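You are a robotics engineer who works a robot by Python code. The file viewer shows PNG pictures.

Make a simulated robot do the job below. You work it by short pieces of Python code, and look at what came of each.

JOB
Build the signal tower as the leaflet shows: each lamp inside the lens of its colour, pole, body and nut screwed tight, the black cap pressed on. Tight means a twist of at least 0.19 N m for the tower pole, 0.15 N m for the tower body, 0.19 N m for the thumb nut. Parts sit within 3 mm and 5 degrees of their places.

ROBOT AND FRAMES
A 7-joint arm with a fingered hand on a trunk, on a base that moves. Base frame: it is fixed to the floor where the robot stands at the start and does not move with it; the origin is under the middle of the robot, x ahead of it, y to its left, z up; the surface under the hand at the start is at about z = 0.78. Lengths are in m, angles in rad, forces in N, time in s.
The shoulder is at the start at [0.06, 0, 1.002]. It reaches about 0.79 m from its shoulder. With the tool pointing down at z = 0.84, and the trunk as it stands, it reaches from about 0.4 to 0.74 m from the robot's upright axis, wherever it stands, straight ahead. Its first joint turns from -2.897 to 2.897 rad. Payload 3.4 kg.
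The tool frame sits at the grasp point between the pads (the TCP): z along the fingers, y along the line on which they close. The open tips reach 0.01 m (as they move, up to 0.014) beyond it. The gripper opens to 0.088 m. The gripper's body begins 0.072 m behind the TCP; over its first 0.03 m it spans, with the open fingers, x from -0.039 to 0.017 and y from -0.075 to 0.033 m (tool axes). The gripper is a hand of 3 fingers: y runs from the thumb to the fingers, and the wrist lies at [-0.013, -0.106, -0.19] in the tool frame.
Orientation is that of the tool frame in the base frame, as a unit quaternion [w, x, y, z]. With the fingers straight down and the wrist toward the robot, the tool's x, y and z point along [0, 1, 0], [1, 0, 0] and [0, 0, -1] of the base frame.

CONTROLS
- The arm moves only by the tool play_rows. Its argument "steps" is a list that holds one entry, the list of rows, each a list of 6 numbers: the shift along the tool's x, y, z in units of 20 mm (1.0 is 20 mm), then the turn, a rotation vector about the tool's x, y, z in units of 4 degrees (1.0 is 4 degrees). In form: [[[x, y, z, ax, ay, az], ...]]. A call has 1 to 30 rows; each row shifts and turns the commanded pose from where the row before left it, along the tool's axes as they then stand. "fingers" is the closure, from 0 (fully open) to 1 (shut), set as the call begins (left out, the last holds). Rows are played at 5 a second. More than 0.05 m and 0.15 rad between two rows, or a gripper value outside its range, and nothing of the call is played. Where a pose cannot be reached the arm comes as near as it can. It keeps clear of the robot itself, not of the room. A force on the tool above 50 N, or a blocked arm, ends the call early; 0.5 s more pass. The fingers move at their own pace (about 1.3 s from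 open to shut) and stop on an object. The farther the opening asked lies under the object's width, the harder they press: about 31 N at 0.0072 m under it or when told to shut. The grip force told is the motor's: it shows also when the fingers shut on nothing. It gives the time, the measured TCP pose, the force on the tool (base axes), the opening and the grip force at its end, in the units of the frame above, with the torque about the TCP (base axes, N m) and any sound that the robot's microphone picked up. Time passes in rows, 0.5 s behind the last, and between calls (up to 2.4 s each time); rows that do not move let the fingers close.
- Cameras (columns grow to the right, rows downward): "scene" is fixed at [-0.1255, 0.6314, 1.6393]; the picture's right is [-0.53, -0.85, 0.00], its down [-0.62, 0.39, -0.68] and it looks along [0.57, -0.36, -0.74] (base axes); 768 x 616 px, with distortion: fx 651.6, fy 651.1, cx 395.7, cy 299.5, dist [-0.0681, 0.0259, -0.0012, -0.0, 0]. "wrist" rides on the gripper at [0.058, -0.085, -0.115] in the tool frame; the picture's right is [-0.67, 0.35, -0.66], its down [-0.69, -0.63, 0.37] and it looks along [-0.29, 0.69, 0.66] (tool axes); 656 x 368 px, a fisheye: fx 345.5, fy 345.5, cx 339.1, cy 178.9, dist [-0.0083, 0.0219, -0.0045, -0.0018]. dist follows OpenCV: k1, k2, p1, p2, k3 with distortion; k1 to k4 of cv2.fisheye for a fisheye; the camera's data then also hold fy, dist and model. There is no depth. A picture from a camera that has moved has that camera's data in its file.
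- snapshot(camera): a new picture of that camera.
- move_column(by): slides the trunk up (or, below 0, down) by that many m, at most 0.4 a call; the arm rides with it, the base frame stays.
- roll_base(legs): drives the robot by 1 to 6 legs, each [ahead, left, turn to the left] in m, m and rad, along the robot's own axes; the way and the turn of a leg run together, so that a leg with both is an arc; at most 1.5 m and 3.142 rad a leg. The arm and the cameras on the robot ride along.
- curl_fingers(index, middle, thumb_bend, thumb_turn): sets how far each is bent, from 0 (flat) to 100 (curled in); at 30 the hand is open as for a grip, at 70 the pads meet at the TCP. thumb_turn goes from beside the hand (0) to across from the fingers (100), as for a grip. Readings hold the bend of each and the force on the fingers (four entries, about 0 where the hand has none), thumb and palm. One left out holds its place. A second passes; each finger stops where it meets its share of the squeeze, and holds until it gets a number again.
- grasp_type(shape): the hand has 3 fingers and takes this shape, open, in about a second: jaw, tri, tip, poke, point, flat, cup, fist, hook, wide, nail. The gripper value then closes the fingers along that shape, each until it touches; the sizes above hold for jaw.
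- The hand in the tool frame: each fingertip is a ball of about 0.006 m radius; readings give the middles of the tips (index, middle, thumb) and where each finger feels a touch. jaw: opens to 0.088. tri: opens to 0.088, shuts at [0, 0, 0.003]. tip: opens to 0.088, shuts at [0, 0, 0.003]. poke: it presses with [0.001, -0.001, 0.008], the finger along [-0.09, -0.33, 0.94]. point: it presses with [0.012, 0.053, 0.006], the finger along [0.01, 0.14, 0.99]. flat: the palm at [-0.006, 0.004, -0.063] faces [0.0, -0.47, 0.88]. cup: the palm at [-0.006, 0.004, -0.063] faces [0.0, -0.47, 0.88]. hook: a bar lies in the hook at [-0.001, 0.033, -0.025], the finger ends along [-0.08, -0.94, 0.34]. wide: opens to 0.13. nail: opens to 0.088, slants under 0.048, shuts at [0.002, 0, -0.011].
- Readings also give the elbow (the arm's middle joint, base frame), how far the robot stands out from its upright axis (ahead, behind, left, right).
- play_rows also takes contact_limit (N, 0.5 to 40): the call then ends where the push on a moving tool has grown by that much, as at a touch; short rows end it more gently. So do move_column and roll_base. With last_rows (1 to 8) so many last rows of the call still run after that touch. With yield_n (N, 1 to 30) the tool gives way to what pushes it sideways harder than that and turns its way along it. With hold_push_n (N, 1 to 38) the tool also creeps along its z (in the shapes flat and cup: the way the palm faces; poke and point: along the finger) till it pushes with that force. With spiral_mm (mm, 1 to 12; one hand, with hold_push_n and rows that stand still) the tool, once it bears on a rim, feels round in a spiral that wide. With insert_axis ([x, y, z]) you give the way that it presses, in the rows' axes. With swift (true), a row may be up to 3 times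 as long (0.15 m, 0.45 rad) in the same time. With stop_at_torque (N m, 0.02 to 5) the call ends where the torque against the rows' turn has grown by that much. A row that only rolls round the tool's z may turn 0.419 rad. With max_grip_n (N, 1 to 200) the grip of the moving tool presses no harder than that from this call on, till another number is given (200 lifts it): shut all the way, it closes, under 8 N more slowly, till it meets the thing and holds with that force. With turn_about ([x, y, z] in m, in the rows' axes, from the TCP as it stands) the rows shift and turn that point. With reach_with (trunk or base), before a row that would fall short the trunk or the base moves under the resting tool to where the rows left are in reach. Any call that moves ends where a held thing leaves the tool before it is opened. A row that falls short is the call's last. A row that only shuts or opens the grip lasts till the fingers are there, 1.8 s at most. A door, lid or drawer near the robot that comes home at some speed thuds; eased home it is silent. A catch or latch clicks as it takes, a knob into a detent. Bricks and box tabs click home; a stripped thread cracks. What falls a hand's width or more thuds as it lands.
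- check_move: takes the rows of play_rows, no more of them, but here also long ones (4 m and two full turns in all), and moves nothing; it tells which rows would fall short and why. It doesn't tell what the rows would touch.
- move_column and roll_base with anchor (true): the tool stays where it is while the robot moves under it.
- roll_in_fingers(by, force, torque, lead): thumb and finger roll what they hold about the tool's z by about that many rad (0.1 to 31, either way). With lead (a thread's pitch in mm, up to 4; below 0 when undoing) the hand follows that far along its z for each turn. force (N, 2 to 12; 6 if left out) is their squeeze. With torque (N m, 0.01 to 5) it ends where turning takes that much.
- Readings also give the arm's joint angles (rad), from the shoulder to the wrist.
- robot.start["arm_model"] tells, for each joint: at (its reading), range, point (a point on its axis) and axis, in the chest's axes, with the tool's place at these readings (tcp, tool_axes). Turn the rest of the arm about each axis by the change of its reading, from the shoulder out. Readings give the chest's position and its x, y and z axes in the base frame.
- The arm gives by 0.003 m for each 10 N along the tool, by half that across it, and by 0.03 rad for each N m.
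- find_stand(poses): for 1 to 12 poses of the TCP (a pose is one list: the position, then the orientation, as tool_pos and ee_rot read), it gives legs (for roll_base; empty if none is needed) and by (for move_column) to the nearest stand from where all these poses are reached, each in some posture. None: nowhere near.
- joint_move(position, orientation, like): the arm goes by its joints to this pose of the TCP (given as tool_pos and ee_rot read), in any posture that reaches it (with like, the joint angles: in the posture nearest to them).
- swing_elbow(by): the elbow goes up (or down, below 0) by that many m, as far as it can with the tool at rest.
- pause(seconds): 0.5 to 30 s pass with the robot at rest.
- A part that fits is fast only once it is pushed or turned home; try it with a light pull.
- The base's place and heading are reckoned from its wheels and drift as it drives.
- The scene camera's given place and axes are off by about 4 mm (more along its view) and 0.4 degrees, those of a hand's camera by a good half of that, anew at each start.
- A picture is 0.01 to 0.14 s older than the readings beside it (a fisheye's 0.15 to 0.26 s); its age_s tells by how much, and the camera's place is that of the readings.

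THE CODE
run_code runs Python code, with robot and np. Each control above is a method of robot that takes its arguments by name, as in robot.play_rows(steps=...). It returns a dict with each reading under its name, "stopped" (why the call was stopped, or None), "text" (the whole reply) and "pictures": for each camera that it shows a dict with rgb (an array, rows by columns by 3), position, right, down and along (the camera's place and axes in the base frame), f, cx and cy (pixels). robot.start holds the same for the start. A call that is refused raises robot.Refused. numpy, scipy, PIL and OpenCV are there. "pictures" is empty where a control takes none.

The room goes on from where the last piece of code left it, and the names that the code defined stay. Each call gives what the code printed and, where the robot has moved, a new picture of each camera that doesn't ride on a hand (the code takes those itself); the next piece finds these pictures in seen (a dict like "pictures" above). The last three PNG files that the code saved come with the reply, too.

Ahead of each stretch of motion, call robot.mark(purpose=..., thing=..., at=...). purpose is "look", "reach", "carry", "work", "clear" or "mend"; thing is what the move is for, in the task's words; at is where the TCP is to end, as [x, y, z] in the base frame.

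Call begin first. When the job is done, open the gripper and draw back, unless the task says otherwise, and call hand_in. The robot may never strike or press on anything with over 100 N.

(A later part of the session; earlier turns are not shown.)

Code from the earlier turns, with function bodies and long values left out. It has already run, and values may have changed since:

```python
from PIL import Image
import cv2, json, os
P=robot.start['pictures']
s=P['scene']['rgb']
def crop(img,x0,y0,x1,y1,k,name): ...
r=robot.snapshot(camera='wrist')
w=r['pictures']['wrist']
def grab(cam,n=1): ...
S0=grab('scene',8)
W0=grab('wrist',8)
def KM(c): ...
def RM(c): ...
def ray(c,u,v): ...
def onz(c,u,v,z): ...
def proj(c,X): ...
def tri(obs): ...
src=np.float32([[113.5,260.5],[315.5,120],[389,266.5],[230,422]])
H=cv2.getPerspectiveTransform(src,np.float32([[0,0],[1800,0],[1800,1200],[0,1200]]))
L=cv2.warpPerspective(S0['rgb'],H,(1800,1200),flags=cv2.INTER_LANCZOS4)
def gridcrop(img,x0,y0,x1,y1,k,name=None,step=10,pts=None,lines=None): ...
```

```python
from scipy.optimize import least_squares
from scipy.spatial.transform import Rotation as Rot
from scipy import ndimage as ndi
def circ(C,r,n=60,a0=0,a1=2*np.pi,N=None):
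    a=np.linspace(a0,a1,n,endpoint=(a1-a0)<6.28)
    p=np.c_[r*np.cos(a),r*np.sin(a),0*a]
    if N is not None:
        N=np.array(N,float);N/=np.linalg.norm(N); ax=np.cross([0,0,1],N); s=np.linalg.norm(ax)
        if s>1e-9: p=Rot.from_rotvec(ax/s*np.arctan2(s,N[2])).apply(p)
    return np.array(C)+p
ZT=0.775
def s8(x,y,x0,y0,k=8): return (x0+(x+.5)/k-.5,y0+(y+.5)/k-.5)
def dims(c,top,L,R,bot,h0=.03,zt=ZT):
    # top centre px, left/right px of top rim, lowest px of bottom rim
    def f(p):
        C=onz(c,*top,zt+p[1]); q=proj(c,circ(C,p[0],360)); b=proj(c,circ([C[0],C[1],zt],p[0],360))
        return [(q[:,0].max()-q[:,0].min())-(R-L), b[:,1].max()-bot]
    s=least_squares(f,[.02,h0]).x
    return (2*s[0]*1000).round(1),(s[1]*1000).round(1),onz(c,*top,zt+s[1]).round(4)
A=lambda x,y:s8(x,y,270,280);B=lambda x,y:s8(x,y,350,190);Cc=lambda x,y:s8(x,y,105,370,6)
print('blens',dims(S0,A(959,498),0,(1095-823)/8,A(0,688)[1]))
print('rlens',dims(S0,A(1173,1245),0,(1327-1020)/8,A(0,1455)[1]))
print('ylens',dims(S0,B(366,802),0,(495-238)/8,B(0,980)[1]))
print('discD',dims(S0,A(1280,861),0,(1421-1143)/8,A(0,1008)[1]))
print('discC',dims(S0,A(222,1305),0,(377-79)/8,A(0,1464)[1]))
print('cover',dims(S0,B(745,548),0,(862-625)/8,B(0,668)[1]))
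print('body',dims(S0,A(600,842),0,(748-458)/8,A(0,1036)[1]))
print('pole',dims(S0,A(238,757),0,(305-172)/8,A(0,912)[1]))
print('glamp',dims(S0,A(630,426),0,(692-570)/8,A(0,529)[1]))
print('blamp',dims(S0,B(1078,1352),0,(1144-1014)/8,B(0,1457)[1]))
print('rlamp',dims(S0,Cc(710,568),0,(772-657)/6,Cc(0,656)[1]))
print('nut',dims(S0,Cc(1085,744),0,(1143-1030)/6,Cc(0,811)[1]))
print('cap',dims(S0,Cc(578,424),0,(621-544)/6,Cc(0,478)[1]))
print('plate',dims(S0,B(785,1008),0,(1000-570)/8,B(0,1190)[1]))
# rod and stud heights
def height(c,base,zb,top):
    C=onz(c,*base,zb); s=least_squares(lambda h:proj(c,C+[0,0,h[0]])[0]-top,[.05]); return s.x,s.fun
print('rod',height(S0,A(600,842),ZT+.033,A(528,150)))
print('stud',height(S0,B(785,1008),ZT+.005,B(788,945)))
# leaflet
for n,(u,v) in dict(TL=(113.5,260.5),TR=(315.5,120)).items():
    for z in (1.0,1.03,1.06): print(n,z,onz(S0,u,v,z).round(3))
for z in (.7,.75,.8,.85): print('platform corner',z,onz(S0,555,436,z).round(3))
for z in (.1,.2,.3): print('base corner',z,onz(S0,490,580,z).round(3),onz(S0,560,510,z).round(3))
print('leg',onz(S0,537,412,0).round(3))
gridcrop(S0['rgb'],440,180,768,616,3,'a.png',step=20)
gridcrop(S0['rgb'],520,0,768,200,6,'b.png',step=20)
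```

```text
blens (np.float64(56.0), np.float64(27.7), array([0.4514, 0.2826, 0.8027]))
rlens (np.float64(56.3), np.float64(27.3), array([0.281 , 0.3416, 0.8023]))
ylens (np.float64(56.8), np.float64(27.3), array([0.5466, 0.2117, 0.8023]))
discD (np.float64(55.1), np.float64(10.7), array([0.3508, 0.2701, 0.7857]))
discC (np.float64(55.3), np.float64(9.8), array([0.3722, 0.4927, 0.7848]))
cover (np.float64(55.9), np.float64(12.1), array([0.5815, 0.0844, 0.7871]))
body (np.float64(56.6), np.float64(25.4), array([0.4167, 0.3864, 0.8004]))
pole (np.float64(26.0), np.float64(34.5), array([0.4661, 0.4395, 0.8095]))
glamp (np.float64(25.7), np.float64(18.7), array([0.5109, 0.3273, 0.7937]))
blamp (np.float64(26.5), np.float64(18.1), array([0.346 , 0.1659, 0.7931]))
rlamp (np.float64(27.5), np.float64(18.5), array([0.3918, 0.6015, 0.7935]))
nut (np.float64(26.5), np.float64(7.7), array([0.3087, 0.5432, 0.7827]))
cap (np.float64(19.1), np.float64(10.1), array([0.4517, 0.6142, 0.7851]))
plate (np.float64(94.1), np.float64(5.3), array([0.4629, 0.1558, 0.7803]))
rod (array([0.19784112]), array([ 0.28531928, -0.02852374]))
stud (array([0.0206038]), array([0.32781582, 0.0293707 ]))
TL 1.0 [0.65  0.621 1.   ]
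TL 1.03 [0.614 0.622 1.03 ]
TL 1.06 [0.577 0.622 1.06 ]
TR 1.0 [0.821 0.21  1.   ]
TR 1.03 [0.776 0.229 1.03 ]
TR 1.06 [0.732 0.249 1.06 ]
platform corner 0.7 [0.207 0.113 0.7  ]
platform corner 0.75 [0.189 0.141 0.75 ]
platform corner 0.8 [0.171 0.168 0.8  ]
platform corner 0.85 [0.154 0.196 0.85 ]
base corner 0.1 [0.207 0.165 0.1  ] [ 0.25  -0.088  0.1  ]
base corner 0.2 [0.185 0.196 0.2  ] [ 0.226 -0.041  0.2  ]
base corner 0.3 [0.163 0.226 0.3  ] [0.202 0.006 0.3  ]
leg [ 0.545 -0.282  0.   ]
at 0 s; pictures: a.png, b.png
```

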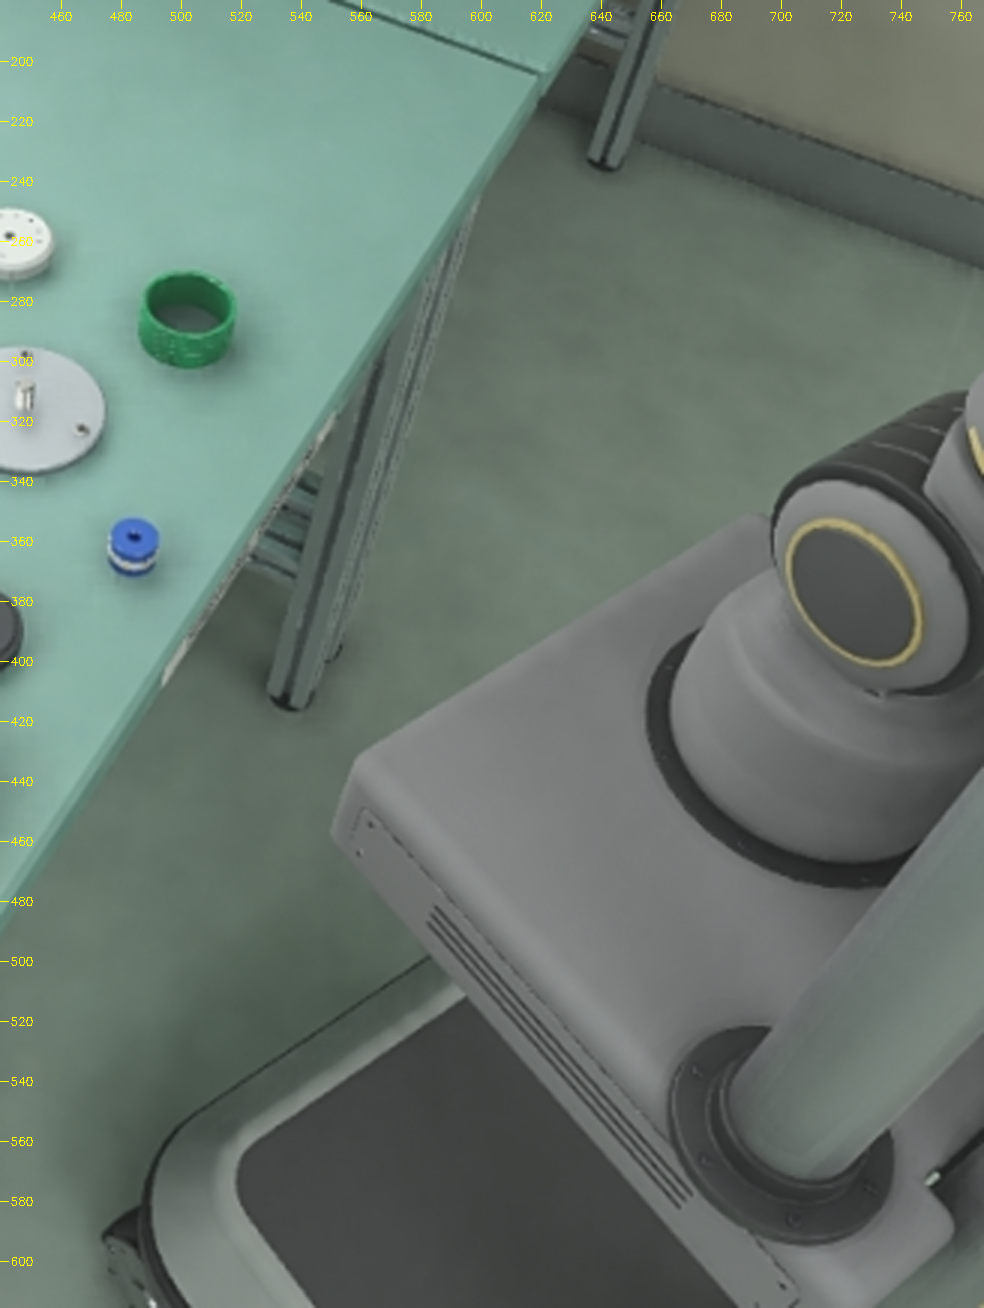

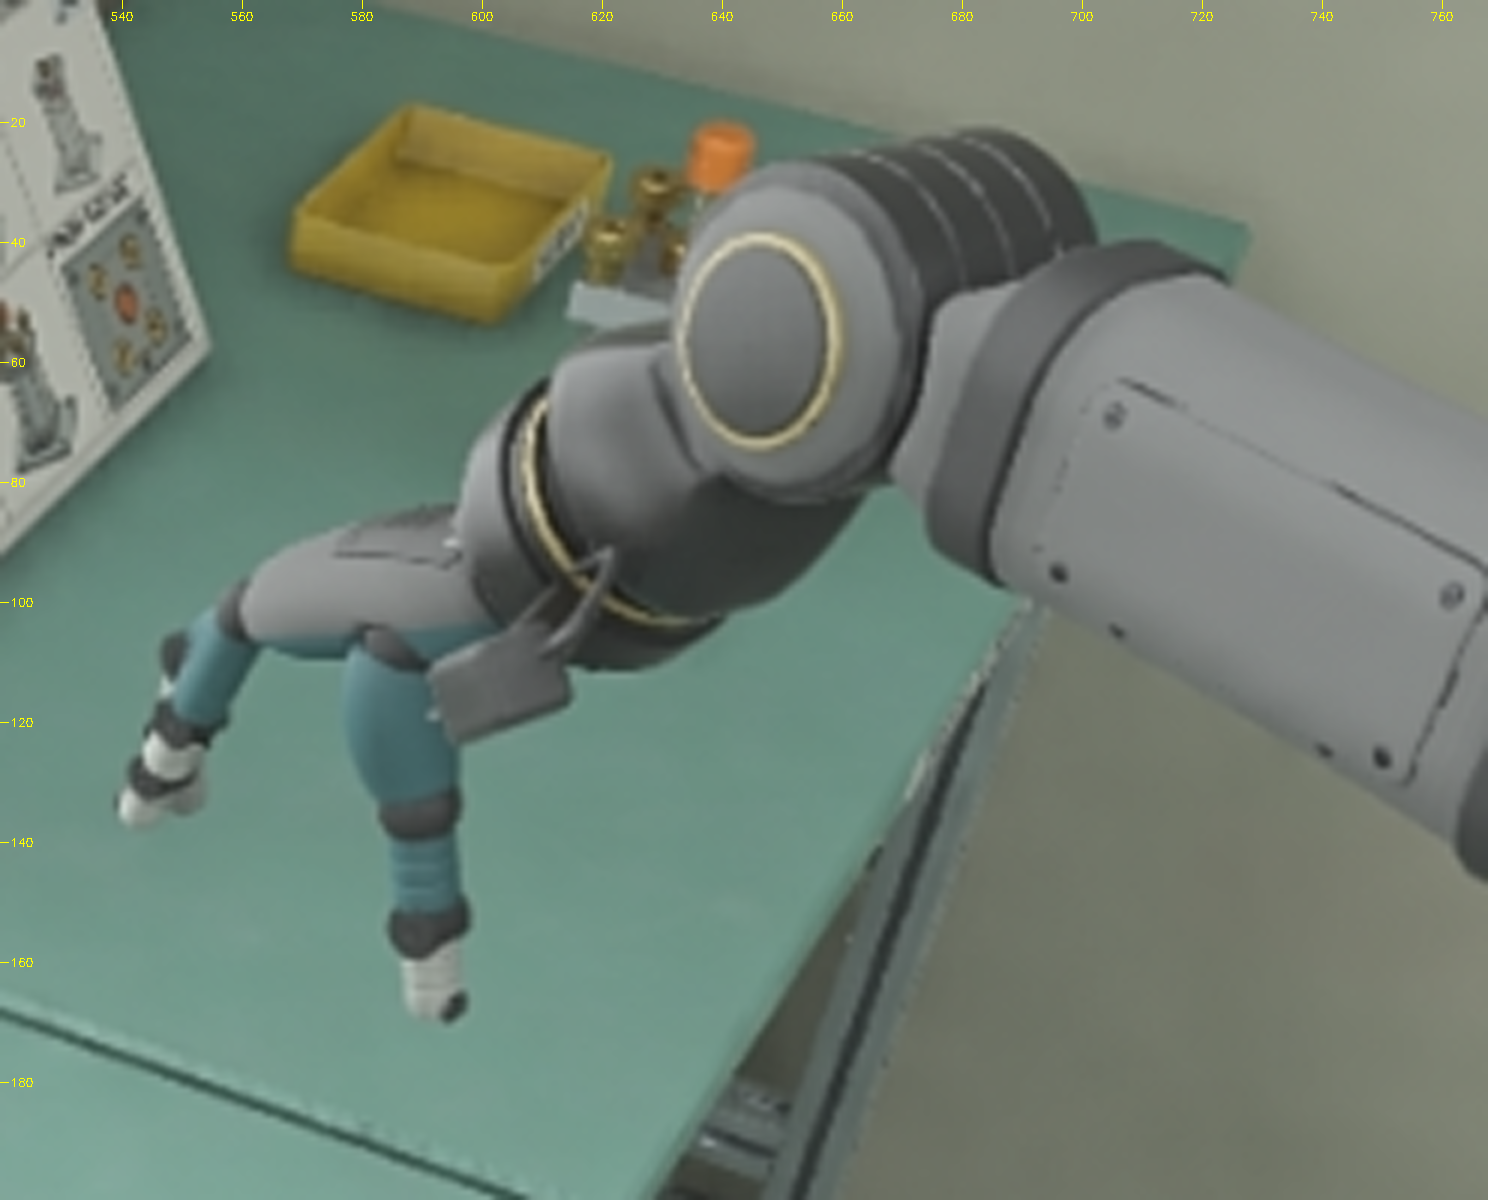

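```python
AM=robot.start['arm_model']
q0=np.array(AM['at']);QR=np.array(AM['range']);JP=np.array(AM['point']);JA=np.array(AM['axis']);JA/=np.linalg.norm(JA,axis=1)[:,None]
T0=np.array(AM['tcp']);R0=np.array(AM['tool_axes']).T
def rodr(a,t):
    K=np.array([[0,-a[2],a[1]],[a[2],0,-a[0]],[-a[1],a[0],0]]);return np.eye(3)+np.sin(t)*K+(1-np.cos(t))*K@K
def fk(q):
    R=np.eye(3);t=np.zeros(3);ps=[];ax=[]
    for i in range(7):
        p=R@JP[i]+t;a=R@JA[i];ps.append(p);ax.append(a)
        Q=rodr(a,q[i]-q0[i]);R=Q@R;t=Q@(t-p)+p
    return R@T0+t,R@R0,np.array(ps),np.array(ax)
def ori(yaw,beta=0,pitch=0):
    # yaw (deg): heading of tool y ; beta: lean about tool y so that the +x side of the hand turns up
    R=np.array([[0,1,0],[1,0,0],[0,0,-1.]])
    return Rot.from_euler('z',yaw,degrees=True).as_matrix()@R@Rot.from_euler('x',pitch,degrees=True).as_matrix()@Rot.from_euler('y',beta,degrees=True).as_matrix()
def quat(R):
    q=Rot.from_matrix(R).as_quat();return [float(q[3]),float(q[0]),float(q[1]),float(q[2])]
def q2R(q): return Rot.from_quat([q[1],q[2],q[3],q[0]]).as_matrix()
print('up in tool',ori(0,25).T@[0,0,1],'wrist',ori(0,25)@[-.013,-.106,-.19])
for z in (.68,.70,.72,.74,.76,.78,.8): print(z,proj(S0,[.06,0,z]).round(1),onz(S0,559,433,z).round(3),onz(S0,690,351,z).round(3),onz(S0,705,556,z).round(3))
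for yaw,b in((10,0),(0,20),(-20,25)):
    try: print(yaw,b,robot.find_stand(poses=[[.848,.2,.785]+quat(ori(yaw,b))])['text'])
    except Exception as e: print(e)
print(robot.find_stand(poses=[[.6,.68,.79]+quat(ori(24,25))])['text'])
```

```text
up in tool [ 0.42261826  0.         -0.90630779] wrist [-0.106      -0.09207947  0.16670444]
0.68 [[665.1 476. ]] [0.215 0.092 0.68 ] [ 0.215 -0.237  0.68 ] [-0.065  0.049  0.68 ]
0.7 [[669.  470.1]] [0.208 0.104 0.7  ] [ 0.208 -0.219  0.7  ] [-0.067  0.061  0.7  ]
0.72 [[673. 464.]] [0.2   0.115 0.72 ] [ 0.201 -0.201  0.72 ] [-0.068  0.073  0.72 ]
0.74 [[677.1 457.7]] [0.193 0.126 0.74 ] [ 0.193 -0.183  0.74 ] [-0.069  0.085  0.74 ]
0.76 [[681.3 451.2]] [0.186 0.137 0.76 ] [ 0.186 -0.164  0.76 ] [-0.07   0.097  0.76 ]
0.78 [[685.7 444.6]] [0.179 0.149 0.78 ] [ 0.179 -0.146  0.78 ] [-0.072  0.109  0.78 ]
0.8 [[690.1 437.7]] [0.172 0.16  0.8  ] [ 0.172 -0.128  0.8  ] [-0.073  0.122  0.8  ]
10 0 legs: [[0.3, 0.0, 0.0]]
by: 0.1
0 20 legs: [[0.3, 0.0, 0.0]]
by: 0.1
-20 25 legs: [[0.225, 0.15, 0.0]]
by: 0.1
legs: [[0.225, 0.225, 0.0]]
by: 0.1
at 0 s; pictures: scene
```

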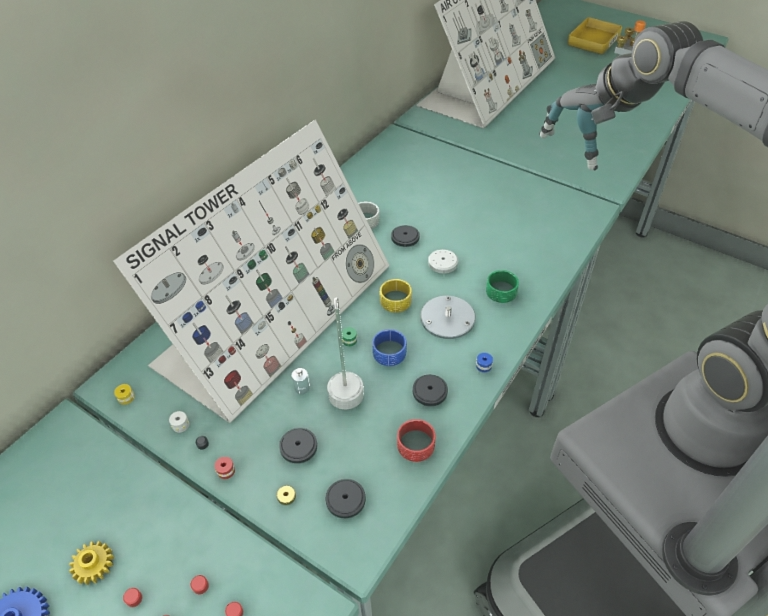

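```python
np.set_printoptions(precision=4,suppress=True,linewidth=160)
WR=np.array([-.013,-.106,-.19])
def ik(p,R,q,qn=None,it=60):
    q=q.copy()
    for i in range(it):
        t,Rt,ps,ax=fk(q)
        e=np.r_[p-t,Rot.from_matrix(R@Rt.T).as_rotvec()*.3]
        J=np.r_[np.cross(ax,t-ps).T,ax.T*.3]
        Ji=J.T@np.linalg.inv(J@J.T+1e-4*np.eye(6))
        dq=Ji@e
        if i<it-12:
            g=np.zeros(7); g[2]=-q[2]*.15
            lo=q-QR[:,0];hi=QR[:,1]-q
            g+=.3*(np.maximum(.3-lo,0)-np.maximum(.3-hi,0))
            dq+=(np.eye(7)-Ji@J)@g
        n=np.abs(dq).max()
        if n>.3:dq*=.3/n
        q=np.clip(q+dq,QR[:,0],QR[:,1])
    return q,np.linalg.norm(e)
TH=np.radians(25);nU=np.array([np.cos(TH),np.sin(TH)]);nV=np.array([-np.sin(TH),np.cos(TH)]);E1=np.array([.535,-.333])
uv=lambda p:np.array([(np.array(p[:2])-E1)@nU,(np.array(p[:2])-E1)@nV])
xy=lambda u,v:E1+u*nU+v*nV
def chestT(x,y,h,z): return np.array([x,y,z]),Rot.from_euler('z',h).as_matrix()
def solve(stand,p,R,q=None):
    c,Rc=stand; pl=Rc.T@(np.array(p)-c);Rl=Rc.T@R
    if q is None:
        q=q0.copy(); w=pl+Rl@WR; q[0]=-np.arctan2(w[1],w[0]-.06)
        t,Rt,_,_=fk(q); rv=Rot.from_matrix(Rl@Rt.T).as_rotvec()
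        for s in np.linspace(0,1,8)[1:]: q,e=ik(t+(pl-t)*s,Rot.from_rotvec(rv*s).as_matrix()@Rt,q,it=20)
    return ik(pl,Rl,q)
for nm,(u,v) in dict(R=(-.21,.36),M=(-.25,.58),L=(-.26,.8)).items():
  for cz in (1.0,1.08):
    st=chestT(*xy(u,v),TH,cz)
    for z,b in((.815,0),(.835,25),(1.07,25),(1.03,0)):
        tw=np.array([.47,.154,z]); d=np.degrees(np.arctan2(*(tw[:2]-st[0][:2]-.06*nU)[::-1]))
        y0=d-(41 if b else 7); out=[]
        for sg in(1,-1):
            q,e=solve(st,tw,ori(y0,b)); a=0
            while a<200:
                q2,e=ik(st[1].T@(tw-st[0]),st[1].T@ori(y0+sg*(a+10),b),q,it=25)
                if e>.002 or np.abs(q2-q).max()>.7:break
                q=q2;a+=10
            out.append(round(y0+sg*a))
        print(nm,cz,z,b,'dir',round(d),'yaw range',out)
st=chestT(*xy(-.21,.36),TH,1.0);print(xy(-.21,.36),uv([.848,.2]))
for yaw in(25,35,45): print(yaw,solve(st,[.848,.2,.785],ori(yaw)))
```

```text
R 1.0 0.815 0 dir 45 yaw range [38, 38]
R 1.0 0.835 25 dir 45 yaw range [4, 4]
R 1.0 1.07 25 dir 45 yaw range [134, -96]
R 1.0 1.03 0 dir 45 yaw range [198, -112]
R 1.08 0.815 0 dir 45 yaw range [38, 38]
R 1.08 0.835 25 dir 45 yaw range [4, 4]
R 1.08 1.07 25 dir 45 yaw range [184, -86]
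R 1.08 1.03 0 dir 45 yaw range [218, -122]
M 1.0 0.815 0 dir 7 yaw range [0, -170]
M 1.0 0.835 25 dir 7 yaw range [-34, -34]
M 1.0 1.07 25 dir 7 yaw range [96, -144]
M 1.0 1.03 0 dir 7 yaw range [150, -130]
M 1.08 0.815 0 dir 7 yaw range [200, -200]
M 1.08 0.835 25 dir 7 yaw range [-34, -34]
M 1.08 1.07 25 dir 7 yaw range [116, -124]
M 1.08 1.03 0 dir 7 yaw range [180, -160]
L 1.0 0.815 0 dir -19 yaw range [124, -166]
L 1.0 0.835 25 dir -19 yaw range [60, -160]
L 1.0 1.07 25 dir -19 yaw range [40, -150]
L 1.0 1.03 0 dir -19 yaw range [84, -126]
L 1.08 0.815 0 dir -19 yaw range [114, -166]
L 1.08 0.835 25 dir -19 yaw range [60, -180]
L 1.08 1.07 25 dir -19 yaw range [50, -160]
L 1.08 1.03 0 dir -19 yaw range [104, -146]
[ 0.1925 -0.0955] [0.5089 0.3508]
25 (array([ 0.0381,  1.1839, -0.0015,  0.7946,  0.0483,  0.5175, -0.0723]), np.float64(1.2293967787947754e-16))
35 (array([ 0.0716,  1.2192,  0.0015,  0.7292,  0.2683,  0.578 , -0.4249]), np.float64(2.32334963354136e-16))
45 (array([ 0.101 ,  1.2957,  0.0012,  0.5878,  0.4136,  0.7045, -0.6915]), np.float64(4.996081966680251e-16))
at 0 s; pictures: none, as the robot has not moved
```

```python
pts=[(654.7,414.7),(666.3,443),(693,466.3),(726.3,475.7),(660,396.5)]
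f=lambda p:[np.linalg.norm(onz(S0,u,v,p[0])[:2]-[.06-.009,0.004])-p[1] for u,v in pts]
s=least_squares(f,[.84,.07]);print(s.x,s.fun)
z=s.x[0];C=onz(S0,559,433,z);print('corner',C,height(S0,(559,433),z,(551,457)))
gridcrop(W0['rgb'],195,15,260,135,10,'a.png',step=5)
print(ray(W0,226,38), np.linalg.norm(onz(W0,226.6,38.4,.782)-W0['position']),onz(W0,226.6,38.4,.782))
```

```text
[0.8487 0.0722] [-0.0022 -0.0038  0.0005  0.0058 -0.0003]
corner [0.1548 0.1873 0.8487] (array([-0.0672]), array([-0.5966, -0.2161]))
[ 0.739   0.2293 -0.6335] 0.6724865202285725 [0.8475 0.1993 0.782 ]
at 0 s; pictures: a.png
```

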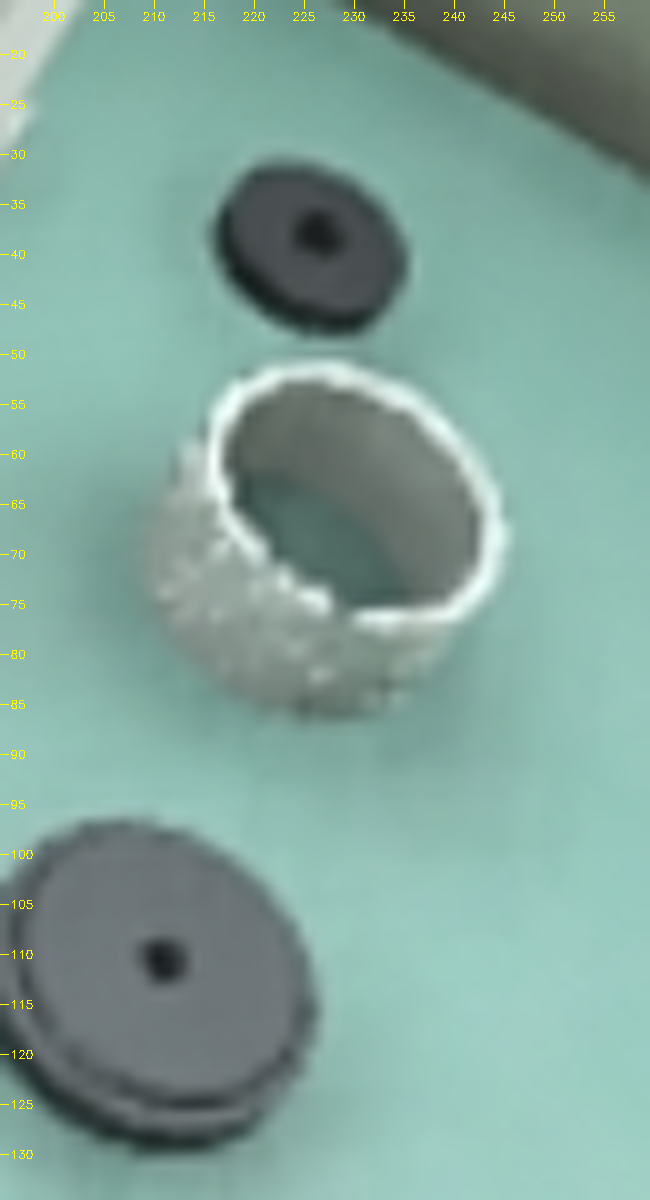

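```python
ST={'r':robot.start}
LOG=[]
def upd(r,show=True):
    ST['r']=r; LOG.append({k:v for k,v in r.items() if k!='pictures'})
    if show:
        R=q2R(r['ee_rot']);up=R.T@[0,0,1]
        print('t',r['time_s'],'p',r['tool_pos'],'yaw %.1f'%np.degrees(np.arctan2(R[1,1],R[0,1])),'up',up.round(3),'F',r['contact_force'],'M',r['moment'],'w',r['grip_width'],r['grip_force'],'stop',r['stopped'])
    return r
def cur(): return np.array(ST['r']['tool_pos']),q2R(ST['r']['ee_rot'])
def leg(frm,to):
    th=to[2]-frm[2];c,s=np.cos(frm[2]),np.sin(frm[2]);d=np.array([[c,s],[-s,c]])@(np.array(to[:2])-frm[:2])
    if abs(th)>1e-4: d=np.linalg.solve(np.array([[np.sin(th),np.cos(th)-1],[1-np.cos(th),np.sin(th)]])/th,d)
    return [float(d[0]),float(d[1]),float(th)]
b0=np.array(ST['r']['robot x, y, heading']);b1=np.r_[xy(-.29,.34),TH];b2=np.r_[xy(-.17,.34),TH]
legs=[leg(b0,b1),leg(b1,b2)];print(legs,b2)
robot.mark(purpose='reach',thing='black washer',at=[.848,.2,.79])
upd(robot.move_column(by=.04))
r=upd(robot.roll_base(legs=legs));print(r['text'])
W1=grab('wrist',6);gridcrop(W1['rgb'],0,0,656,368,2,'a.png',step=40)
```

```text
[[0.09300626572119729, -0.17329986305076367, 0.4403323129985824], [0.11999999999999998, -3.78765629307628e-17, 0.0]] [ 0.2372 -0.0967  0.4363]
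t 1.0 p [0.4355, -0.0097, 1.133] yaw 0.0 up [-0.001  0.001 -1.   ] F [0.0, -0.5, 0.1] M [0.01, 0.02, -0.04] w 0.0872 0.0 stop None
t 3.9 p [0.6353, 0.0798, 1.1328] yaw 25.2 up [-0.001  0.003 -1.   ] F [-0.5, 0.4, -0.3] M [-0.02, -0.02, 0.0] w 0.0872 0.1 stop None
time_s: 3.9
tool_pos: [0.6353, 0.0798, 1.1328]
ee_rot: [0.001, 0.536, 0.844, 0.001]
contact_force: [-0.5, 0.4, -0.3]
moment: [-0.02, -0.02, 0.0]
grip_width: 0.0872
grip_force: 0.1
shape: jaw
bend: [30.0, 30.0, 30.0, 97.0]
finger forces: [0.1, 0.0, 0.0, 0.0, 0.0, 0.0]
fingertips: [[0.0057, 0.0499, 0.0025], [-0.0086, 0.05, 0.0026], [-0.0004, -0.0499, 0.0009]]
joint angles: [0.044, -0.284, -0.033, 1.897, 0.049, 0.885, -0.098]
elbow: [0.2546, -0.0876, 1.3032]
trunk travel left (down, up): [-0.515, 0.075]
robot x, y, heading: [0.2323, -0.0984, 0.442]
stands out: [0.5, 0.276, 0.269, 0.279]
chest position: [0.2365, -0.0976, 1.0424]
chest axes: [[0.9049, 0.4256, 0.0004], [-0.4256, 0.9049, -0.0005], [-0.0006, 0.0003, 1.0]]
at 4 s; pictures: scene, a.png
```

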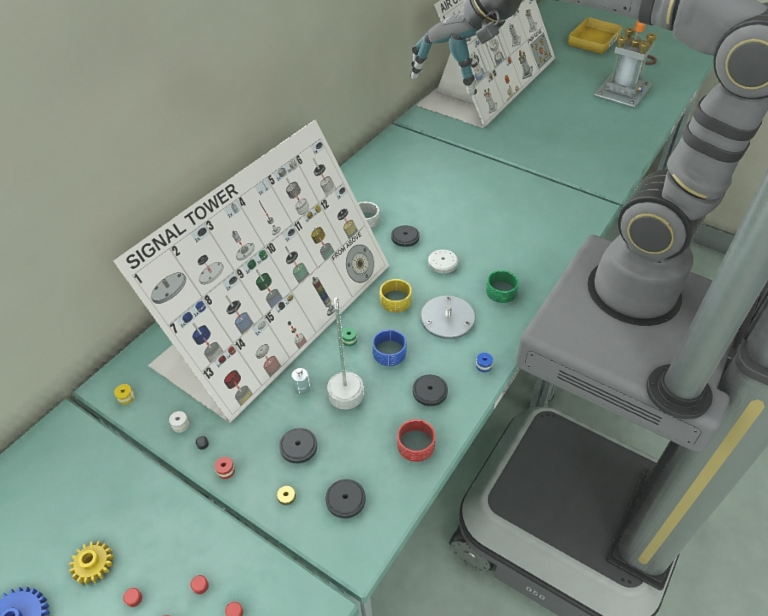

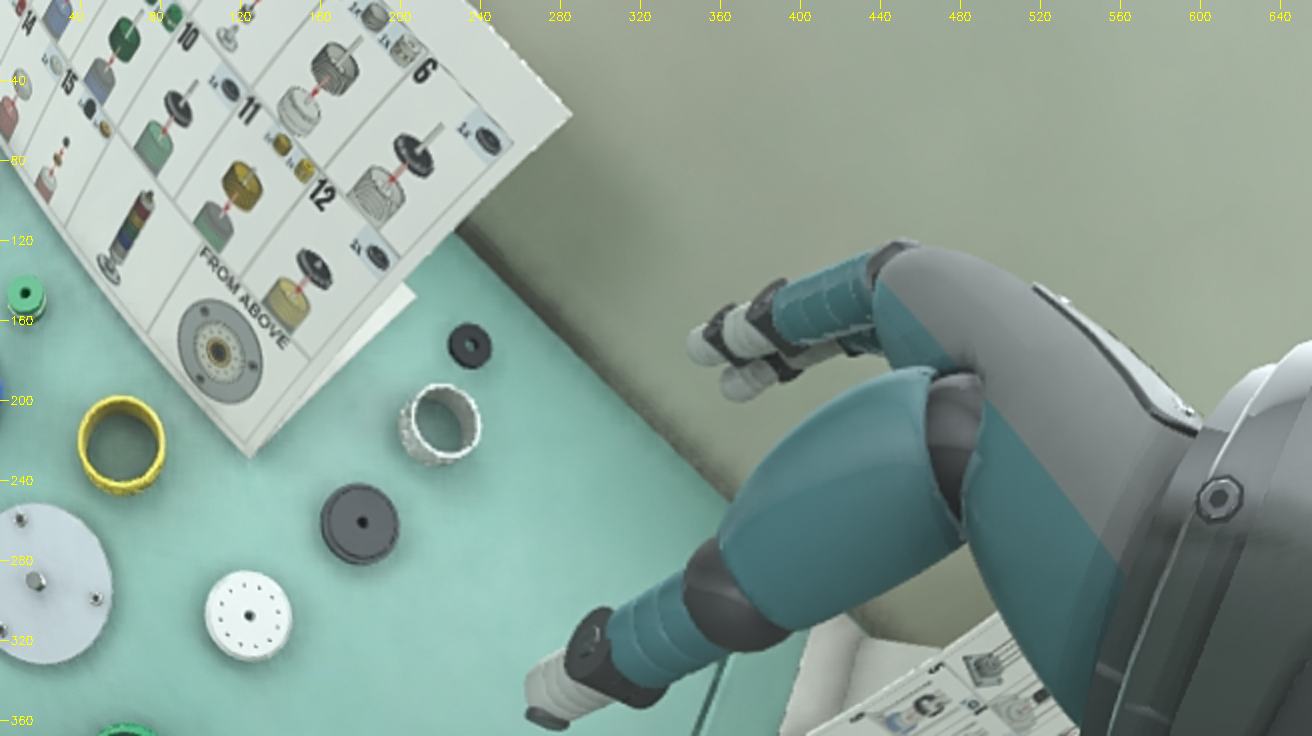

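```python
def blob(c,u,v,rad=4,sign=-1,it=3):
    g=c['rgb'].astype(float).mean(2)
    for i in range(it):
        ys,xs=np.mgrid[-rad*1.0:rad+.01:.25,-rad*1.0:rad+.01:.25]
        a=ndi.map_coordinates(g,[v+ys,u+xs],order=1,mode='nearest')*sign
        rr=np.hypot(xs,ys); m=rr<=rad
        bg=np.median(a[(rr>rad*.8)&m]); pk=a[m].max()
        w=np.clip((a-(bg+.3*(pk-bg)))/(.35*(pk-bg)+1e-9),0,1)*m
        u+=(w*xs).sum()/w.sum(); v+=(w*ys).sum()/w.sum()
    return u,v
PICS={}  # name -> (pic, stand)
OBS=[]   # (picname, landmark, u, v, sigma)
RCT=np.array([[-0.6689,0.3476,-0.6572],[-0.6862,-0.6283,0.3663],[-0.2856,0.696,0.6588]])
def addpic(n,c,stand): PICS[n]=(c,stand)
def addobs(n,lm,u,v,rad=4,sg=.3):
    global OBS
    if rad: u,v=blob(PICS[n][0],u,v,rad)
    OBS=[o for o in OBS if not(o[0]==n and o[1]==lm)]+[(n,lm,u,v,sg)]
addpic('S0',S0,None);addpic('W0',W0,0);addpic('W1',W1,1)
for lm,(u,v) in dict(cover=(442.7,258),discA=(405,232.8),glamp=(348.4,332.8),blamp=(484.3,358.6),discD=(429.6,387.2),discC=(297.3,442.7),discB=(344.7,496.2),nut=(285.4,493.6),rlamp=(223,464.3),wlamp=(177.2,418.3),ylamp=(122.4,390.5)).items(): addobs('S0',lm,u,v,4)
for lm,(u,v) in dict(s1=(428.6,321),s2=(447.7,297.7),s3=(466.7,322.3)).items(): addobs('S0',lm,u,v,1.8,.4)
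addobs('S0','stud',448,307.7,0,.5);addobs('S0','lf2',388.7,265.3,0,.7);addobs('S0','TR',315.5,120,0,.8)
for lm,(u,v) in dict(cover=(179.5,159),discA=(211,110.6),glamp=(33.4,63),blamp=(6.2,240.3),washer=(226.3,37.8)).items(): addobs('W0',lm,u,v,4)
for lm,(u,v) in dict(s1=(64.3,155.3),s2=(110.9,175.2),s3=(70.8,207.6)).items(): addobs('W0',lm,u,v,2.2,.4)
addobs('W0','stud',82.2,173.7,0,.5);addobs('W0','lf2',155.6,99,0,.7)
for lm,(u,v) in dict(cover=(124.3,307.7),discA=(181,261),glamp=(12.3,146.3)).items(): addobs('W1',lm,u,v,4)
for lm,(u,v) in dict(s1=(10,259.3),s2=(47.7,298.7)).items(): addobs('W1',lm,u,v,2.2,.4)
addobs('W1','stud',16.8,290.3,0,.7);addobs('W1','lf2',124.5,228.7,0,.7);addobs('W1','TR',286,56.7,0,.8);addobs('W1','washer',235.5,172.3,0,.5)
LM={};CAL=dict(s=np.zeros(6),w=np.zeros(6),b={0:np.zeros(3)},pp={})
ZPRI={}  # landmark height above the table (value, sigma)
for k in('discA','discB','discC','discD'):ZPRI[k]=(.0102,.001)
for k in('glamp','blamp','rlamp','wlamp','ylamp'):ZPRI[k]=(.0185,.001)
ZPRI.update(nut=(.0077,.001),cover=(.012,.001),washer=(.0065,.001),stud=(.026,.0015),s1=(.007,.002),s2=(.007,.002),s3=(.007,.002),lf2=(.002,.002))
EXTRA=[]
def Tb(b):  # reported frame of a stand -> world (turn about the tower)
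    R=Rot.from_euler('z',b[2]).as_matrix();c=np.array([.47,.155,0]);return R,c-R@c+[b[0],b[1],0]
def fixcam(c,kind,b=None,cal=None,pp=None):
    cal=cal or CAL;d=cal[kind];R=RM(c)
    if pp is not None:d=d+pp
    p=np.array(c['position'])+R.T@d[:3];R=Rot.from_rotvec(d[3:]).as_matrix().T@R
    if b is not None:
        Q,t=Tb(b);p=Q@p+t;R=R@Q.T
    o=dict(c);o.update(position=p,right=R[0],down=R[1],along=R[2]);return o
def wcam(n,cal=None):
    cal=cal or CAL;c,s=PICS[n]
    return fixcam(c,'s',cal=cal) if s is None else fixcam(c,'w',cal['b'].get(s,np.zeros(3)),cal,cal['pp'].get(n))
def BA(show=True):
    global ZT
    lms=sorted({o[1] for o in OBS});sts=sorted({s for c,s in PICS.values() if s});pn=[n for n,(c,s) in PICS.items() if s is not None and any(o[0]==n for o in OBS)]
    for l in lms:
        if l not in LM:
            ob=[(wcam(o[0]),o[2],o[3]) for o in OBS if o[1]==l]
            LM[l]=onz(*ob[0],ZT+ZPRI[l][0]) if l in ZPRI else tri(ob)[0]
    x0=np.r_[ZT,CAL['s'],CAL['w'],np.ravel([CAL['b'].get(s,np.zeros(3)) for s in sts]),np.ravel([CAL['pp'].get(n,np.zeros(6)) for n in pn]),np.ravel([LM[l] for l in lms])]
    def un(x):
        i=13;cal=dict(s=x[1:7],w=x[7:13],b={0:np.zeros(3)},pp={})
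        for s in sts:cal['b'][s]=x[i:i+3];i+=3
        for n in pn:cal['pp'][n]=x[i:i+6];i+=6
        return x[0],cal,dict(zip(lms,x[i:].reshape(-1,3)))
    by={n:[o for o in OBS if o[0]==n] for n in PICS};by={n:v for n,v in by.items() if v}
    def f(x):
        zt,cal,L=un(x);r=[]
        for n,os_ in by.items():
            r.append(((proj(wcam(n,cal),[L[o[1]] for o in os_])-np.array([o[2:4] for o in os_]))/np.array([o[4] for o in os_])[:,None]).ravel())
        r+=[cal['s']/[.004,.004,.007,.007,.007,.007],cal['w']/[.0023,.0023,.004,.004,.004,.004]]
        r+=[cal['b'][s]/[.006,.006,.012] for s in sts]+[cal['pp'][n]/[.0004,.0004,.0004,.0012,.0012,.0012] for n in pn]
        r.append([(L[l][2]-zt-ZPRI[l][0])/ZPRI[l][1] for l in lms if l in ZPRI])
        for e in EXTRA:r.append(e(zt,cal,L))
        return np.concatenate(r)
    s=least_squares(f,x0,x_scale=.001,loss='soft_l1',f_scale=2)
    ZT,cal,L=un(s.x);CAL.update(cal);LM.update(L)
    if show:
        sd=np.sqrt(np.diag(np.linalg.inv(s.jac.T@s.jac)))
        print('cost',round(s.cost,1),'n',len(OBS),'ZT %.4f +- %.4f'%(ZT,sd[0]));print('s',CAL['s'],'\nw',CAL['w'],sd[7:13],'\nb',CAL['b'])
        for o in OBS:
            e=proj(wcam(o[0]),LM[o[1]])[0]-o[2:4]
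            if np.linalg.norm(e)>2.5*o[4]:print(' big',o[:2],e)
def inst(X,s):  # world -> reported frame of stand s
    Q,t=Tb(CAL['b'].get(s,np.zeros(3)));return (np.array(X)-t)@Q
def toworld(X,s):
    Q,t=Tb(CAL['b'].get(s,np.zeros(3)));return np.array(X)@Q.T+t
BA()
for l in LM:print(l,LM[l],inst(LM[l],1))
```

```text
cost 7.0 n 36 ZT 0.7756 +- 0.0058
s [-0.0003 -0.0038 -0.0043  0.002  -0.0062  0.0007] 
w [-0.001   0.0007  0.0008 -0.0022 -0.0021 -0.0004] [0.0023 0.0022 0.0038 0.0033 0.0036 0.0032] 
b {0: array([0., 0., 0.]), 1: array([ 0.001 , -0.001 ,  0.0005])}
TR [0.7787 0.2362 1.0415] [0.7778 0.237  1.0415]
blamp [0.3548 0.1673 0.7935] [0.3538 0.1684 0.7935]
cover [0.592  0.0862 0.7879] [0.5909 0.0871 0.7879]
discA [0.6926 0.1078 0.7865] [0.6916 0.1087 0.7865]
discB [0.2673 0.4777 0.7858] [0.2665 0.4789 0.7858]
discC [0.3801 0.4967 0.7858] [0.3793 0.4978 0.7858]
discD [0.3594 0.2721 0.7858] [0.3585 0.2732 0.7858]
glamp [0.5221 0.3295 0.7931] [0.5212 0.3305 0.7931]
lf2 [0.6395 0.1783 0.7778] [0.6386 0.1792 0.7778]
nut [0.3164 0.5473 0.7833] [0.3156 0.5484 0.7833]
rlamp [0.4    0.6063 0.7941] [0.3993 0.6073 0.7941]
s1 [0.4779 0.1951 0.7842] [0.477  0.1962 0.7842]
s2 [0.5059 0.1347 0.7839] [0.5049 0.1357 0.7839]
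s3 [0.4391 0.1407 0.7845] [0.4381 0.1417 0.7845]
stud [0.4745 0.1567 0.8002] [0.4735 0.1577 0.8002]
washer [0.8426 0.1992 0.7822] [0.8416 0.2    0.7822]
wlamp [0.5112 0.637  0.7941] [0.5105 0.6381 0.7941]
ylamp [0.6073 0.6955 0.7941] [0.6066 0.6965 0.7941]
at 4 s; pictures: none, as the robot has not moved
```

```python
RD=np.array([[0,1,0],[1,0,0],[0,0,-1.]])
def six(p,R,ref=0):
    y=R[:,1];yaw=np.degrees(np.arctan2(y[1],y[0]));yaw+=360*round((ref-yaw)/360);pitch=-np.degrees(np.arcsin(y[2]))
    M=ori(yaw,0,pitch).T@R;beta=np.degrees(np.arctan2(M[0,2],M[0,0]));return np.r_[p,yaw,beta,pitch]
def unsix(s): return np.array(s[:3],float),ori(*s[3:6])
def here(ref=0): return six(*cur(),ref)
def curve(W,blend=.05):
    W=[np.r_[w,np.zeros(6-len(w))].astype(float) for w in W];sc=np.array([1,1,1,.004,.004,.004]);P=[W[0]]
    bl=blend if np.ndim(blend) else [blend]*(len(W)-2)
    for i in range(1,len(W)-1):
        a,b,c=W[i-1:i+2];la=np.linalg.norm((a-b)*sc)+1e-9;lc=np.linalg.norm((c-b)*sc)+1e-9
        A=b+(a-b)*min(bl[i-1]/la,.9 if i==1 else .5);C=b+(c-b)*min(bl[i-1]/lc,.9 if i==len(W)-2 else .5)
        P+=list(np.linspace(P[-1],A,40)[1:])+[(1-t)**2*A+2*t*(1-t)*b+t*t*C for t in np.linspace(0,1,40)[1:]]
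    P+=list(np.linspace(P[-1],W[-1],60)[1:]);return np.array(P)
def timed(P,v=.042,w=7.5,ramp=2.5,n=None):
    d=np.diff(P,axis=0);ds=np.maximum(np.linalg.norm(d[:,:3],axis=1)/v,np.linalg.norm(d[:,3:],axis=1)/w)+1e-9
    s=np.r_[0,np.cumsum(ds)];L=s[-1]
    N=n or max(1,int(np.ceil(L+min(ramp,np.sqrt(L*ramp)*1.0))))
    t=(np.arange(N)+.5);vv=np.minimum(1,np.minimum(t,N-t)/ramp+.12);u=np.cumsum(vv)/vv.sum()*L
    return np.array([np.interp(u,s,P[:,k]) for k in range(6)]).T
def torows(start,S):
    p,R=start;rows=[]
    for s in S:
        p2,R2=unsix(s);rows.append([float(x) for x in np.r_[R.T@(p2-p)/.02,np.degrees(Rot.from_matrix(R.T@R2).as_rotvec())/4]]);p,R=p2,R2
    return rows
J7=np.array([0,.6013,.799])
def handsph(w=.087):
    h=w/2+.006
    return [(WR,.06),(WR+.05*J7,.048),(WR+.09*J7,.045),([-.01,-.01,-.085],.03),([-.01,.02,-.065],.028),([-.003,.02+h*.5,-.04],.022),([-.002,h,-.008],.014),([0,-.035-h*.3,-.06],.02),([0,-.015-h*.7,-.03],.012),([0,-h,0],.008),([.064,-.095,-.125],.025)]
def segd(P,a,b):
    t=np.clip(((P-a)@(b-a))/((b-a)@(b-a)),0,1);return np.linalg.norm(P-a-t[:,None]*(b-a),axis=1)
def leafd(P):
    o=LM['lf2'];e1=np.array([-.384,.923,0]);e2=LM['TR']-o;h=np.linalg.norm(e2);e2=e2/h;d=P-o
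    a=np.clip(d@e1,0,.425);b=np.clip(d@e2,0,h);return np.linalg.norm(d-a[:,None]*e1-b[:,None]*e2,axis=1)
RODS={'body':(np.array([.425,.39,.78]),np.array([.425,.39,1.003]),.004)}
STAND=1
def clear(S,w=.087,verbose=False):
    r=ST['r'];c=np.array(r['chest position']);Rc=np.array(r['chest axes']).T;q=np.array(r['joint angles']);out={};emax=0
    for i,s in enumerate(S):
        p,R=unsix(s);q,e=ik(Rc.T@(p-c),Rc.T@R,q,it=18);emax=max(emax,e)
        _,_,ps,_=fk(q);ps=ps@Rc.T+c
        H=handsph(w);P=np.array([p+R@np.array(a) for a,_ in H]+list(np.linspace(ps[3],ps[5],8))+list(np.linspace(ps[1],ps[3],6)));rad=np.array([b for _,b in H]+[.055]*8+[.062]*6)
        P=toworld(P,STAND);D={'leaf':leafd(P)-rad,'wall':.60-(P[:,:2]-E1)@nU-rad}
        for k,(a,b,rr) in RODS.items():D[k]=segd(P,a,b)-rad-rr
        for k,d in D.items():
            if k not in out or d.min()<out[k][0]:out[k]=(round(float(d.min()),3),i,int(d.argmin()))
    print('clear',out,'ikerr %.4f'%emax,'q',q.round(2));return out
CMD={'pose':None}
def plan(W,blend=.05,v=.042,w=7.5,ramp=2.5,n=None,ref=None,start=None,width=.087,chk=True):
    st=start or cur();s0=six(*st,W[0][3] if ref is None else ref)
    S=timed(curve([s0]+list(W),blend),v,w,ramp,n);rows=torows(st,S)
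    if chk:
        clear(S,width);print(len(rows),'rows;',robot.check_move(steps=[rows[:30]])['text'][:400])
    return S,rows
def play(pl,**kw):
    S,rows=pl
    for i in range(0,len(rows),30):
        r=upd(robot.play_rows(steps=[rows[i:i+30]],**kw))
        if r['stopped']:break
    print('  err',(here(S[-1][3])-S[-1]).round(4));return r
wa=inst(LM['washer'],1)
print(here(),uv(cur()[0]),uv(wa))
mid=np.r_[xy(.43,.30),1.0,58]
pl=plan([mid,np.r_[wa[:2],.85,62]],blend=.12,width=.056)
clear([np.r_[wa[:2],z,62,0,0] for z in np.linspace(.85,.788,4)],.056)
```

```text
[ 0.6353  0.0798  1.1328 25.1631 -0.0353 -0.1582] [0.2654 0.3317] [0.5031 0.3535]
clear {'leaf': (0.05, 11, 10), 'wall': (0.043, 11, 5), 'body': (0.356, 11, 24)} ikerr 0.0000 q [ 0.12  1.06  0.01  0.95  0.64  0.74 -1.15]
12 rows; every row is in reach
fingertips at the last pose, as now bent (base frame): [[0.861, 0.245, 0.847], [0.873, 0.24, 0.846], [0.819, 0.155, 0.848]]
clear {'leaf': (0.045, 3, 10), 'wall': (0.043, 0, 5), 'body': (0.346, 3, 24)} ikerr 0.0000 q [ 0.12  1.2   0.02  0.91  0.7   0.67 -1.24]
at 4 s; pictures: scene
```

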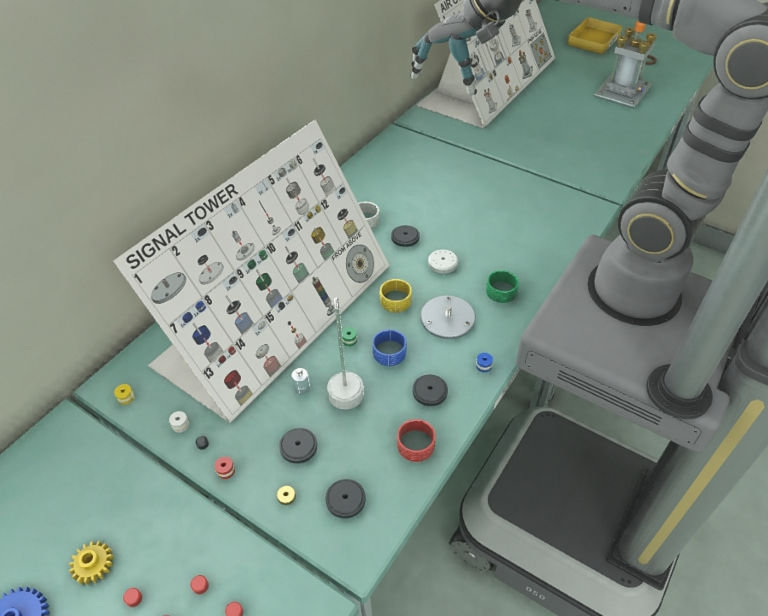

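```python
c=wcam('W1')
for p in((227,118),(300,190),(362,255)):print(uv(onz(c,*p,ZT)))
c=wcam('S0')
for p in((75,397),(395,123),(620,205),(362,598),(340,165)):print(uv(onz(c,*p,ZT)))
gridcrop(W1['rgb'],180,90,380,270,5,'a.png',step=20)
```

```text
[0.5776 0.4273]
[0.5789 0.2416]
[0.5685 0.0608]
[0.5708 0.9482]
[ 0.5733 -0.0042]
[ 0.0027 -0.0001]
[0.0013 0.9469]
[0.5828 0.2074]
at 4 s; pictures: a.png
```

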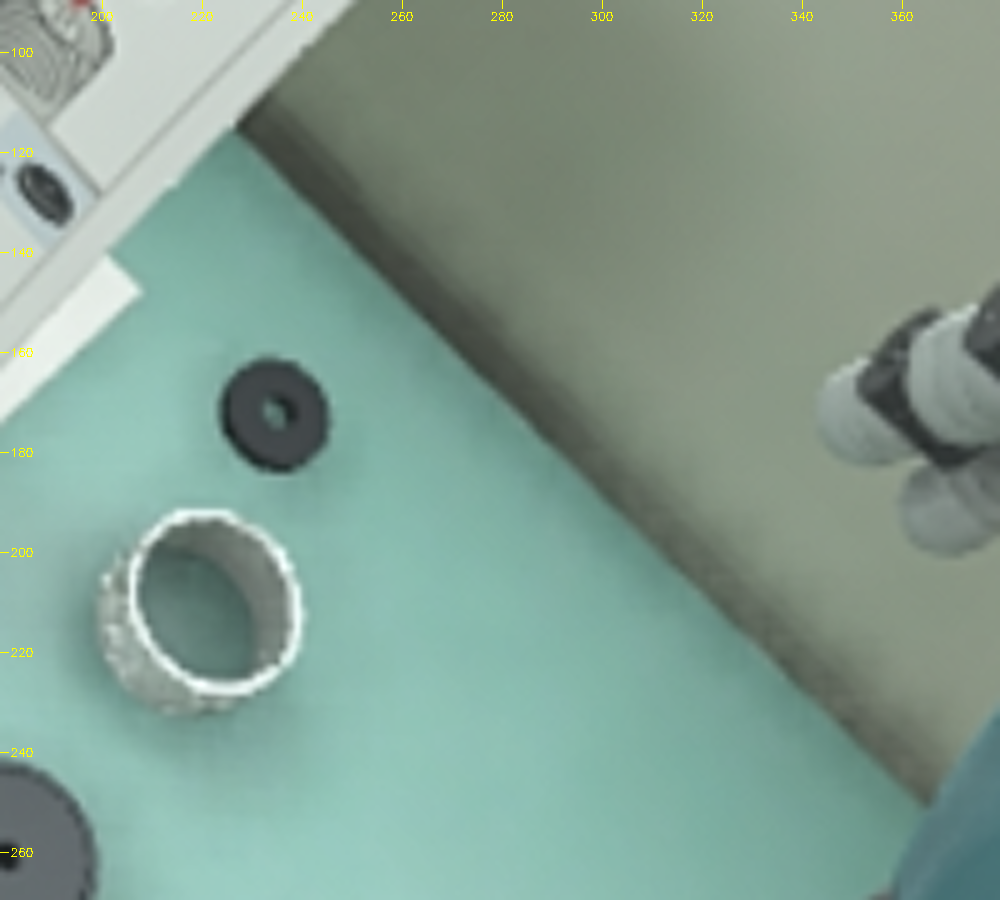

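```python
robot.mark(purpose='reach',thing='black washer',at=[float(wa[0]),float(wa[1]),.79])
r=play(pl,fingers=.36);print(r['text'])
W2=grab('wrist',6);addpic('W2',W2,1)
gridcrop(W2['rgb'],0,0,656,368,2,'a.png',step=40,pts=proj(wcam('W2'),list(LM.values())))
```

```text
t 6.9 p [0.8416, 0.1991, 0.8493] yaw 61.6 up [-0.    -0.002 -1.   ] F [-0.5, -0.3, 0.0] M [0.0, 0.01, 0.01] w 0.0557 0.0 stop None
  err [ 0.     -0.0009 -0.0007 -0.3503 -0.028   0.1111]
time_s: 6.9
tool_pos: [0.8416, 0.1991, 0.8493]
ee_rot: [0.0, 0.245, 0.97, -0.001]
contact_force: [-0.5, -0.3, 0.0]
moment: [0.0, 0.01, 0.01]
grip_width: 0.0557
grip_force: 0.0
shape: jaw
bend: [44.0, 44.0, 45.0, 99.0]
finger forces: [0.0, 0.0, 0.0, 0.0, 0.1, 0.0]
fingertips: [[0.0052, 0.0347, 0.003], [-0.0096, 0.0344, 0.0027], [0.0005, -0.0358, 0.0015]]
joint angles: [0.11, 1.059, -0.017, 0.948, 0.674, 0.749, -1.166]
elbow: [0.5203, 0.0057, 1.1415]
joints allow a turn about the tool's z of: [1.745, -0.349]
trunk travel left (down, up): [-0.515, 0.075]
robot x, y, heading: [0.2322, -0.0984, 0.442]
stands out: [0.731, 0.276, 0.269, 0.279]
chest position: [0.237, -0.0974, 1.0424]
chest axes: [[0.9049, 0.4256, -0.0002], [-0.4256, 0.9049, -0.0005], [0.0, 0.0005, 1.0]]
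at 7 s; pictures: scene, a.png
```

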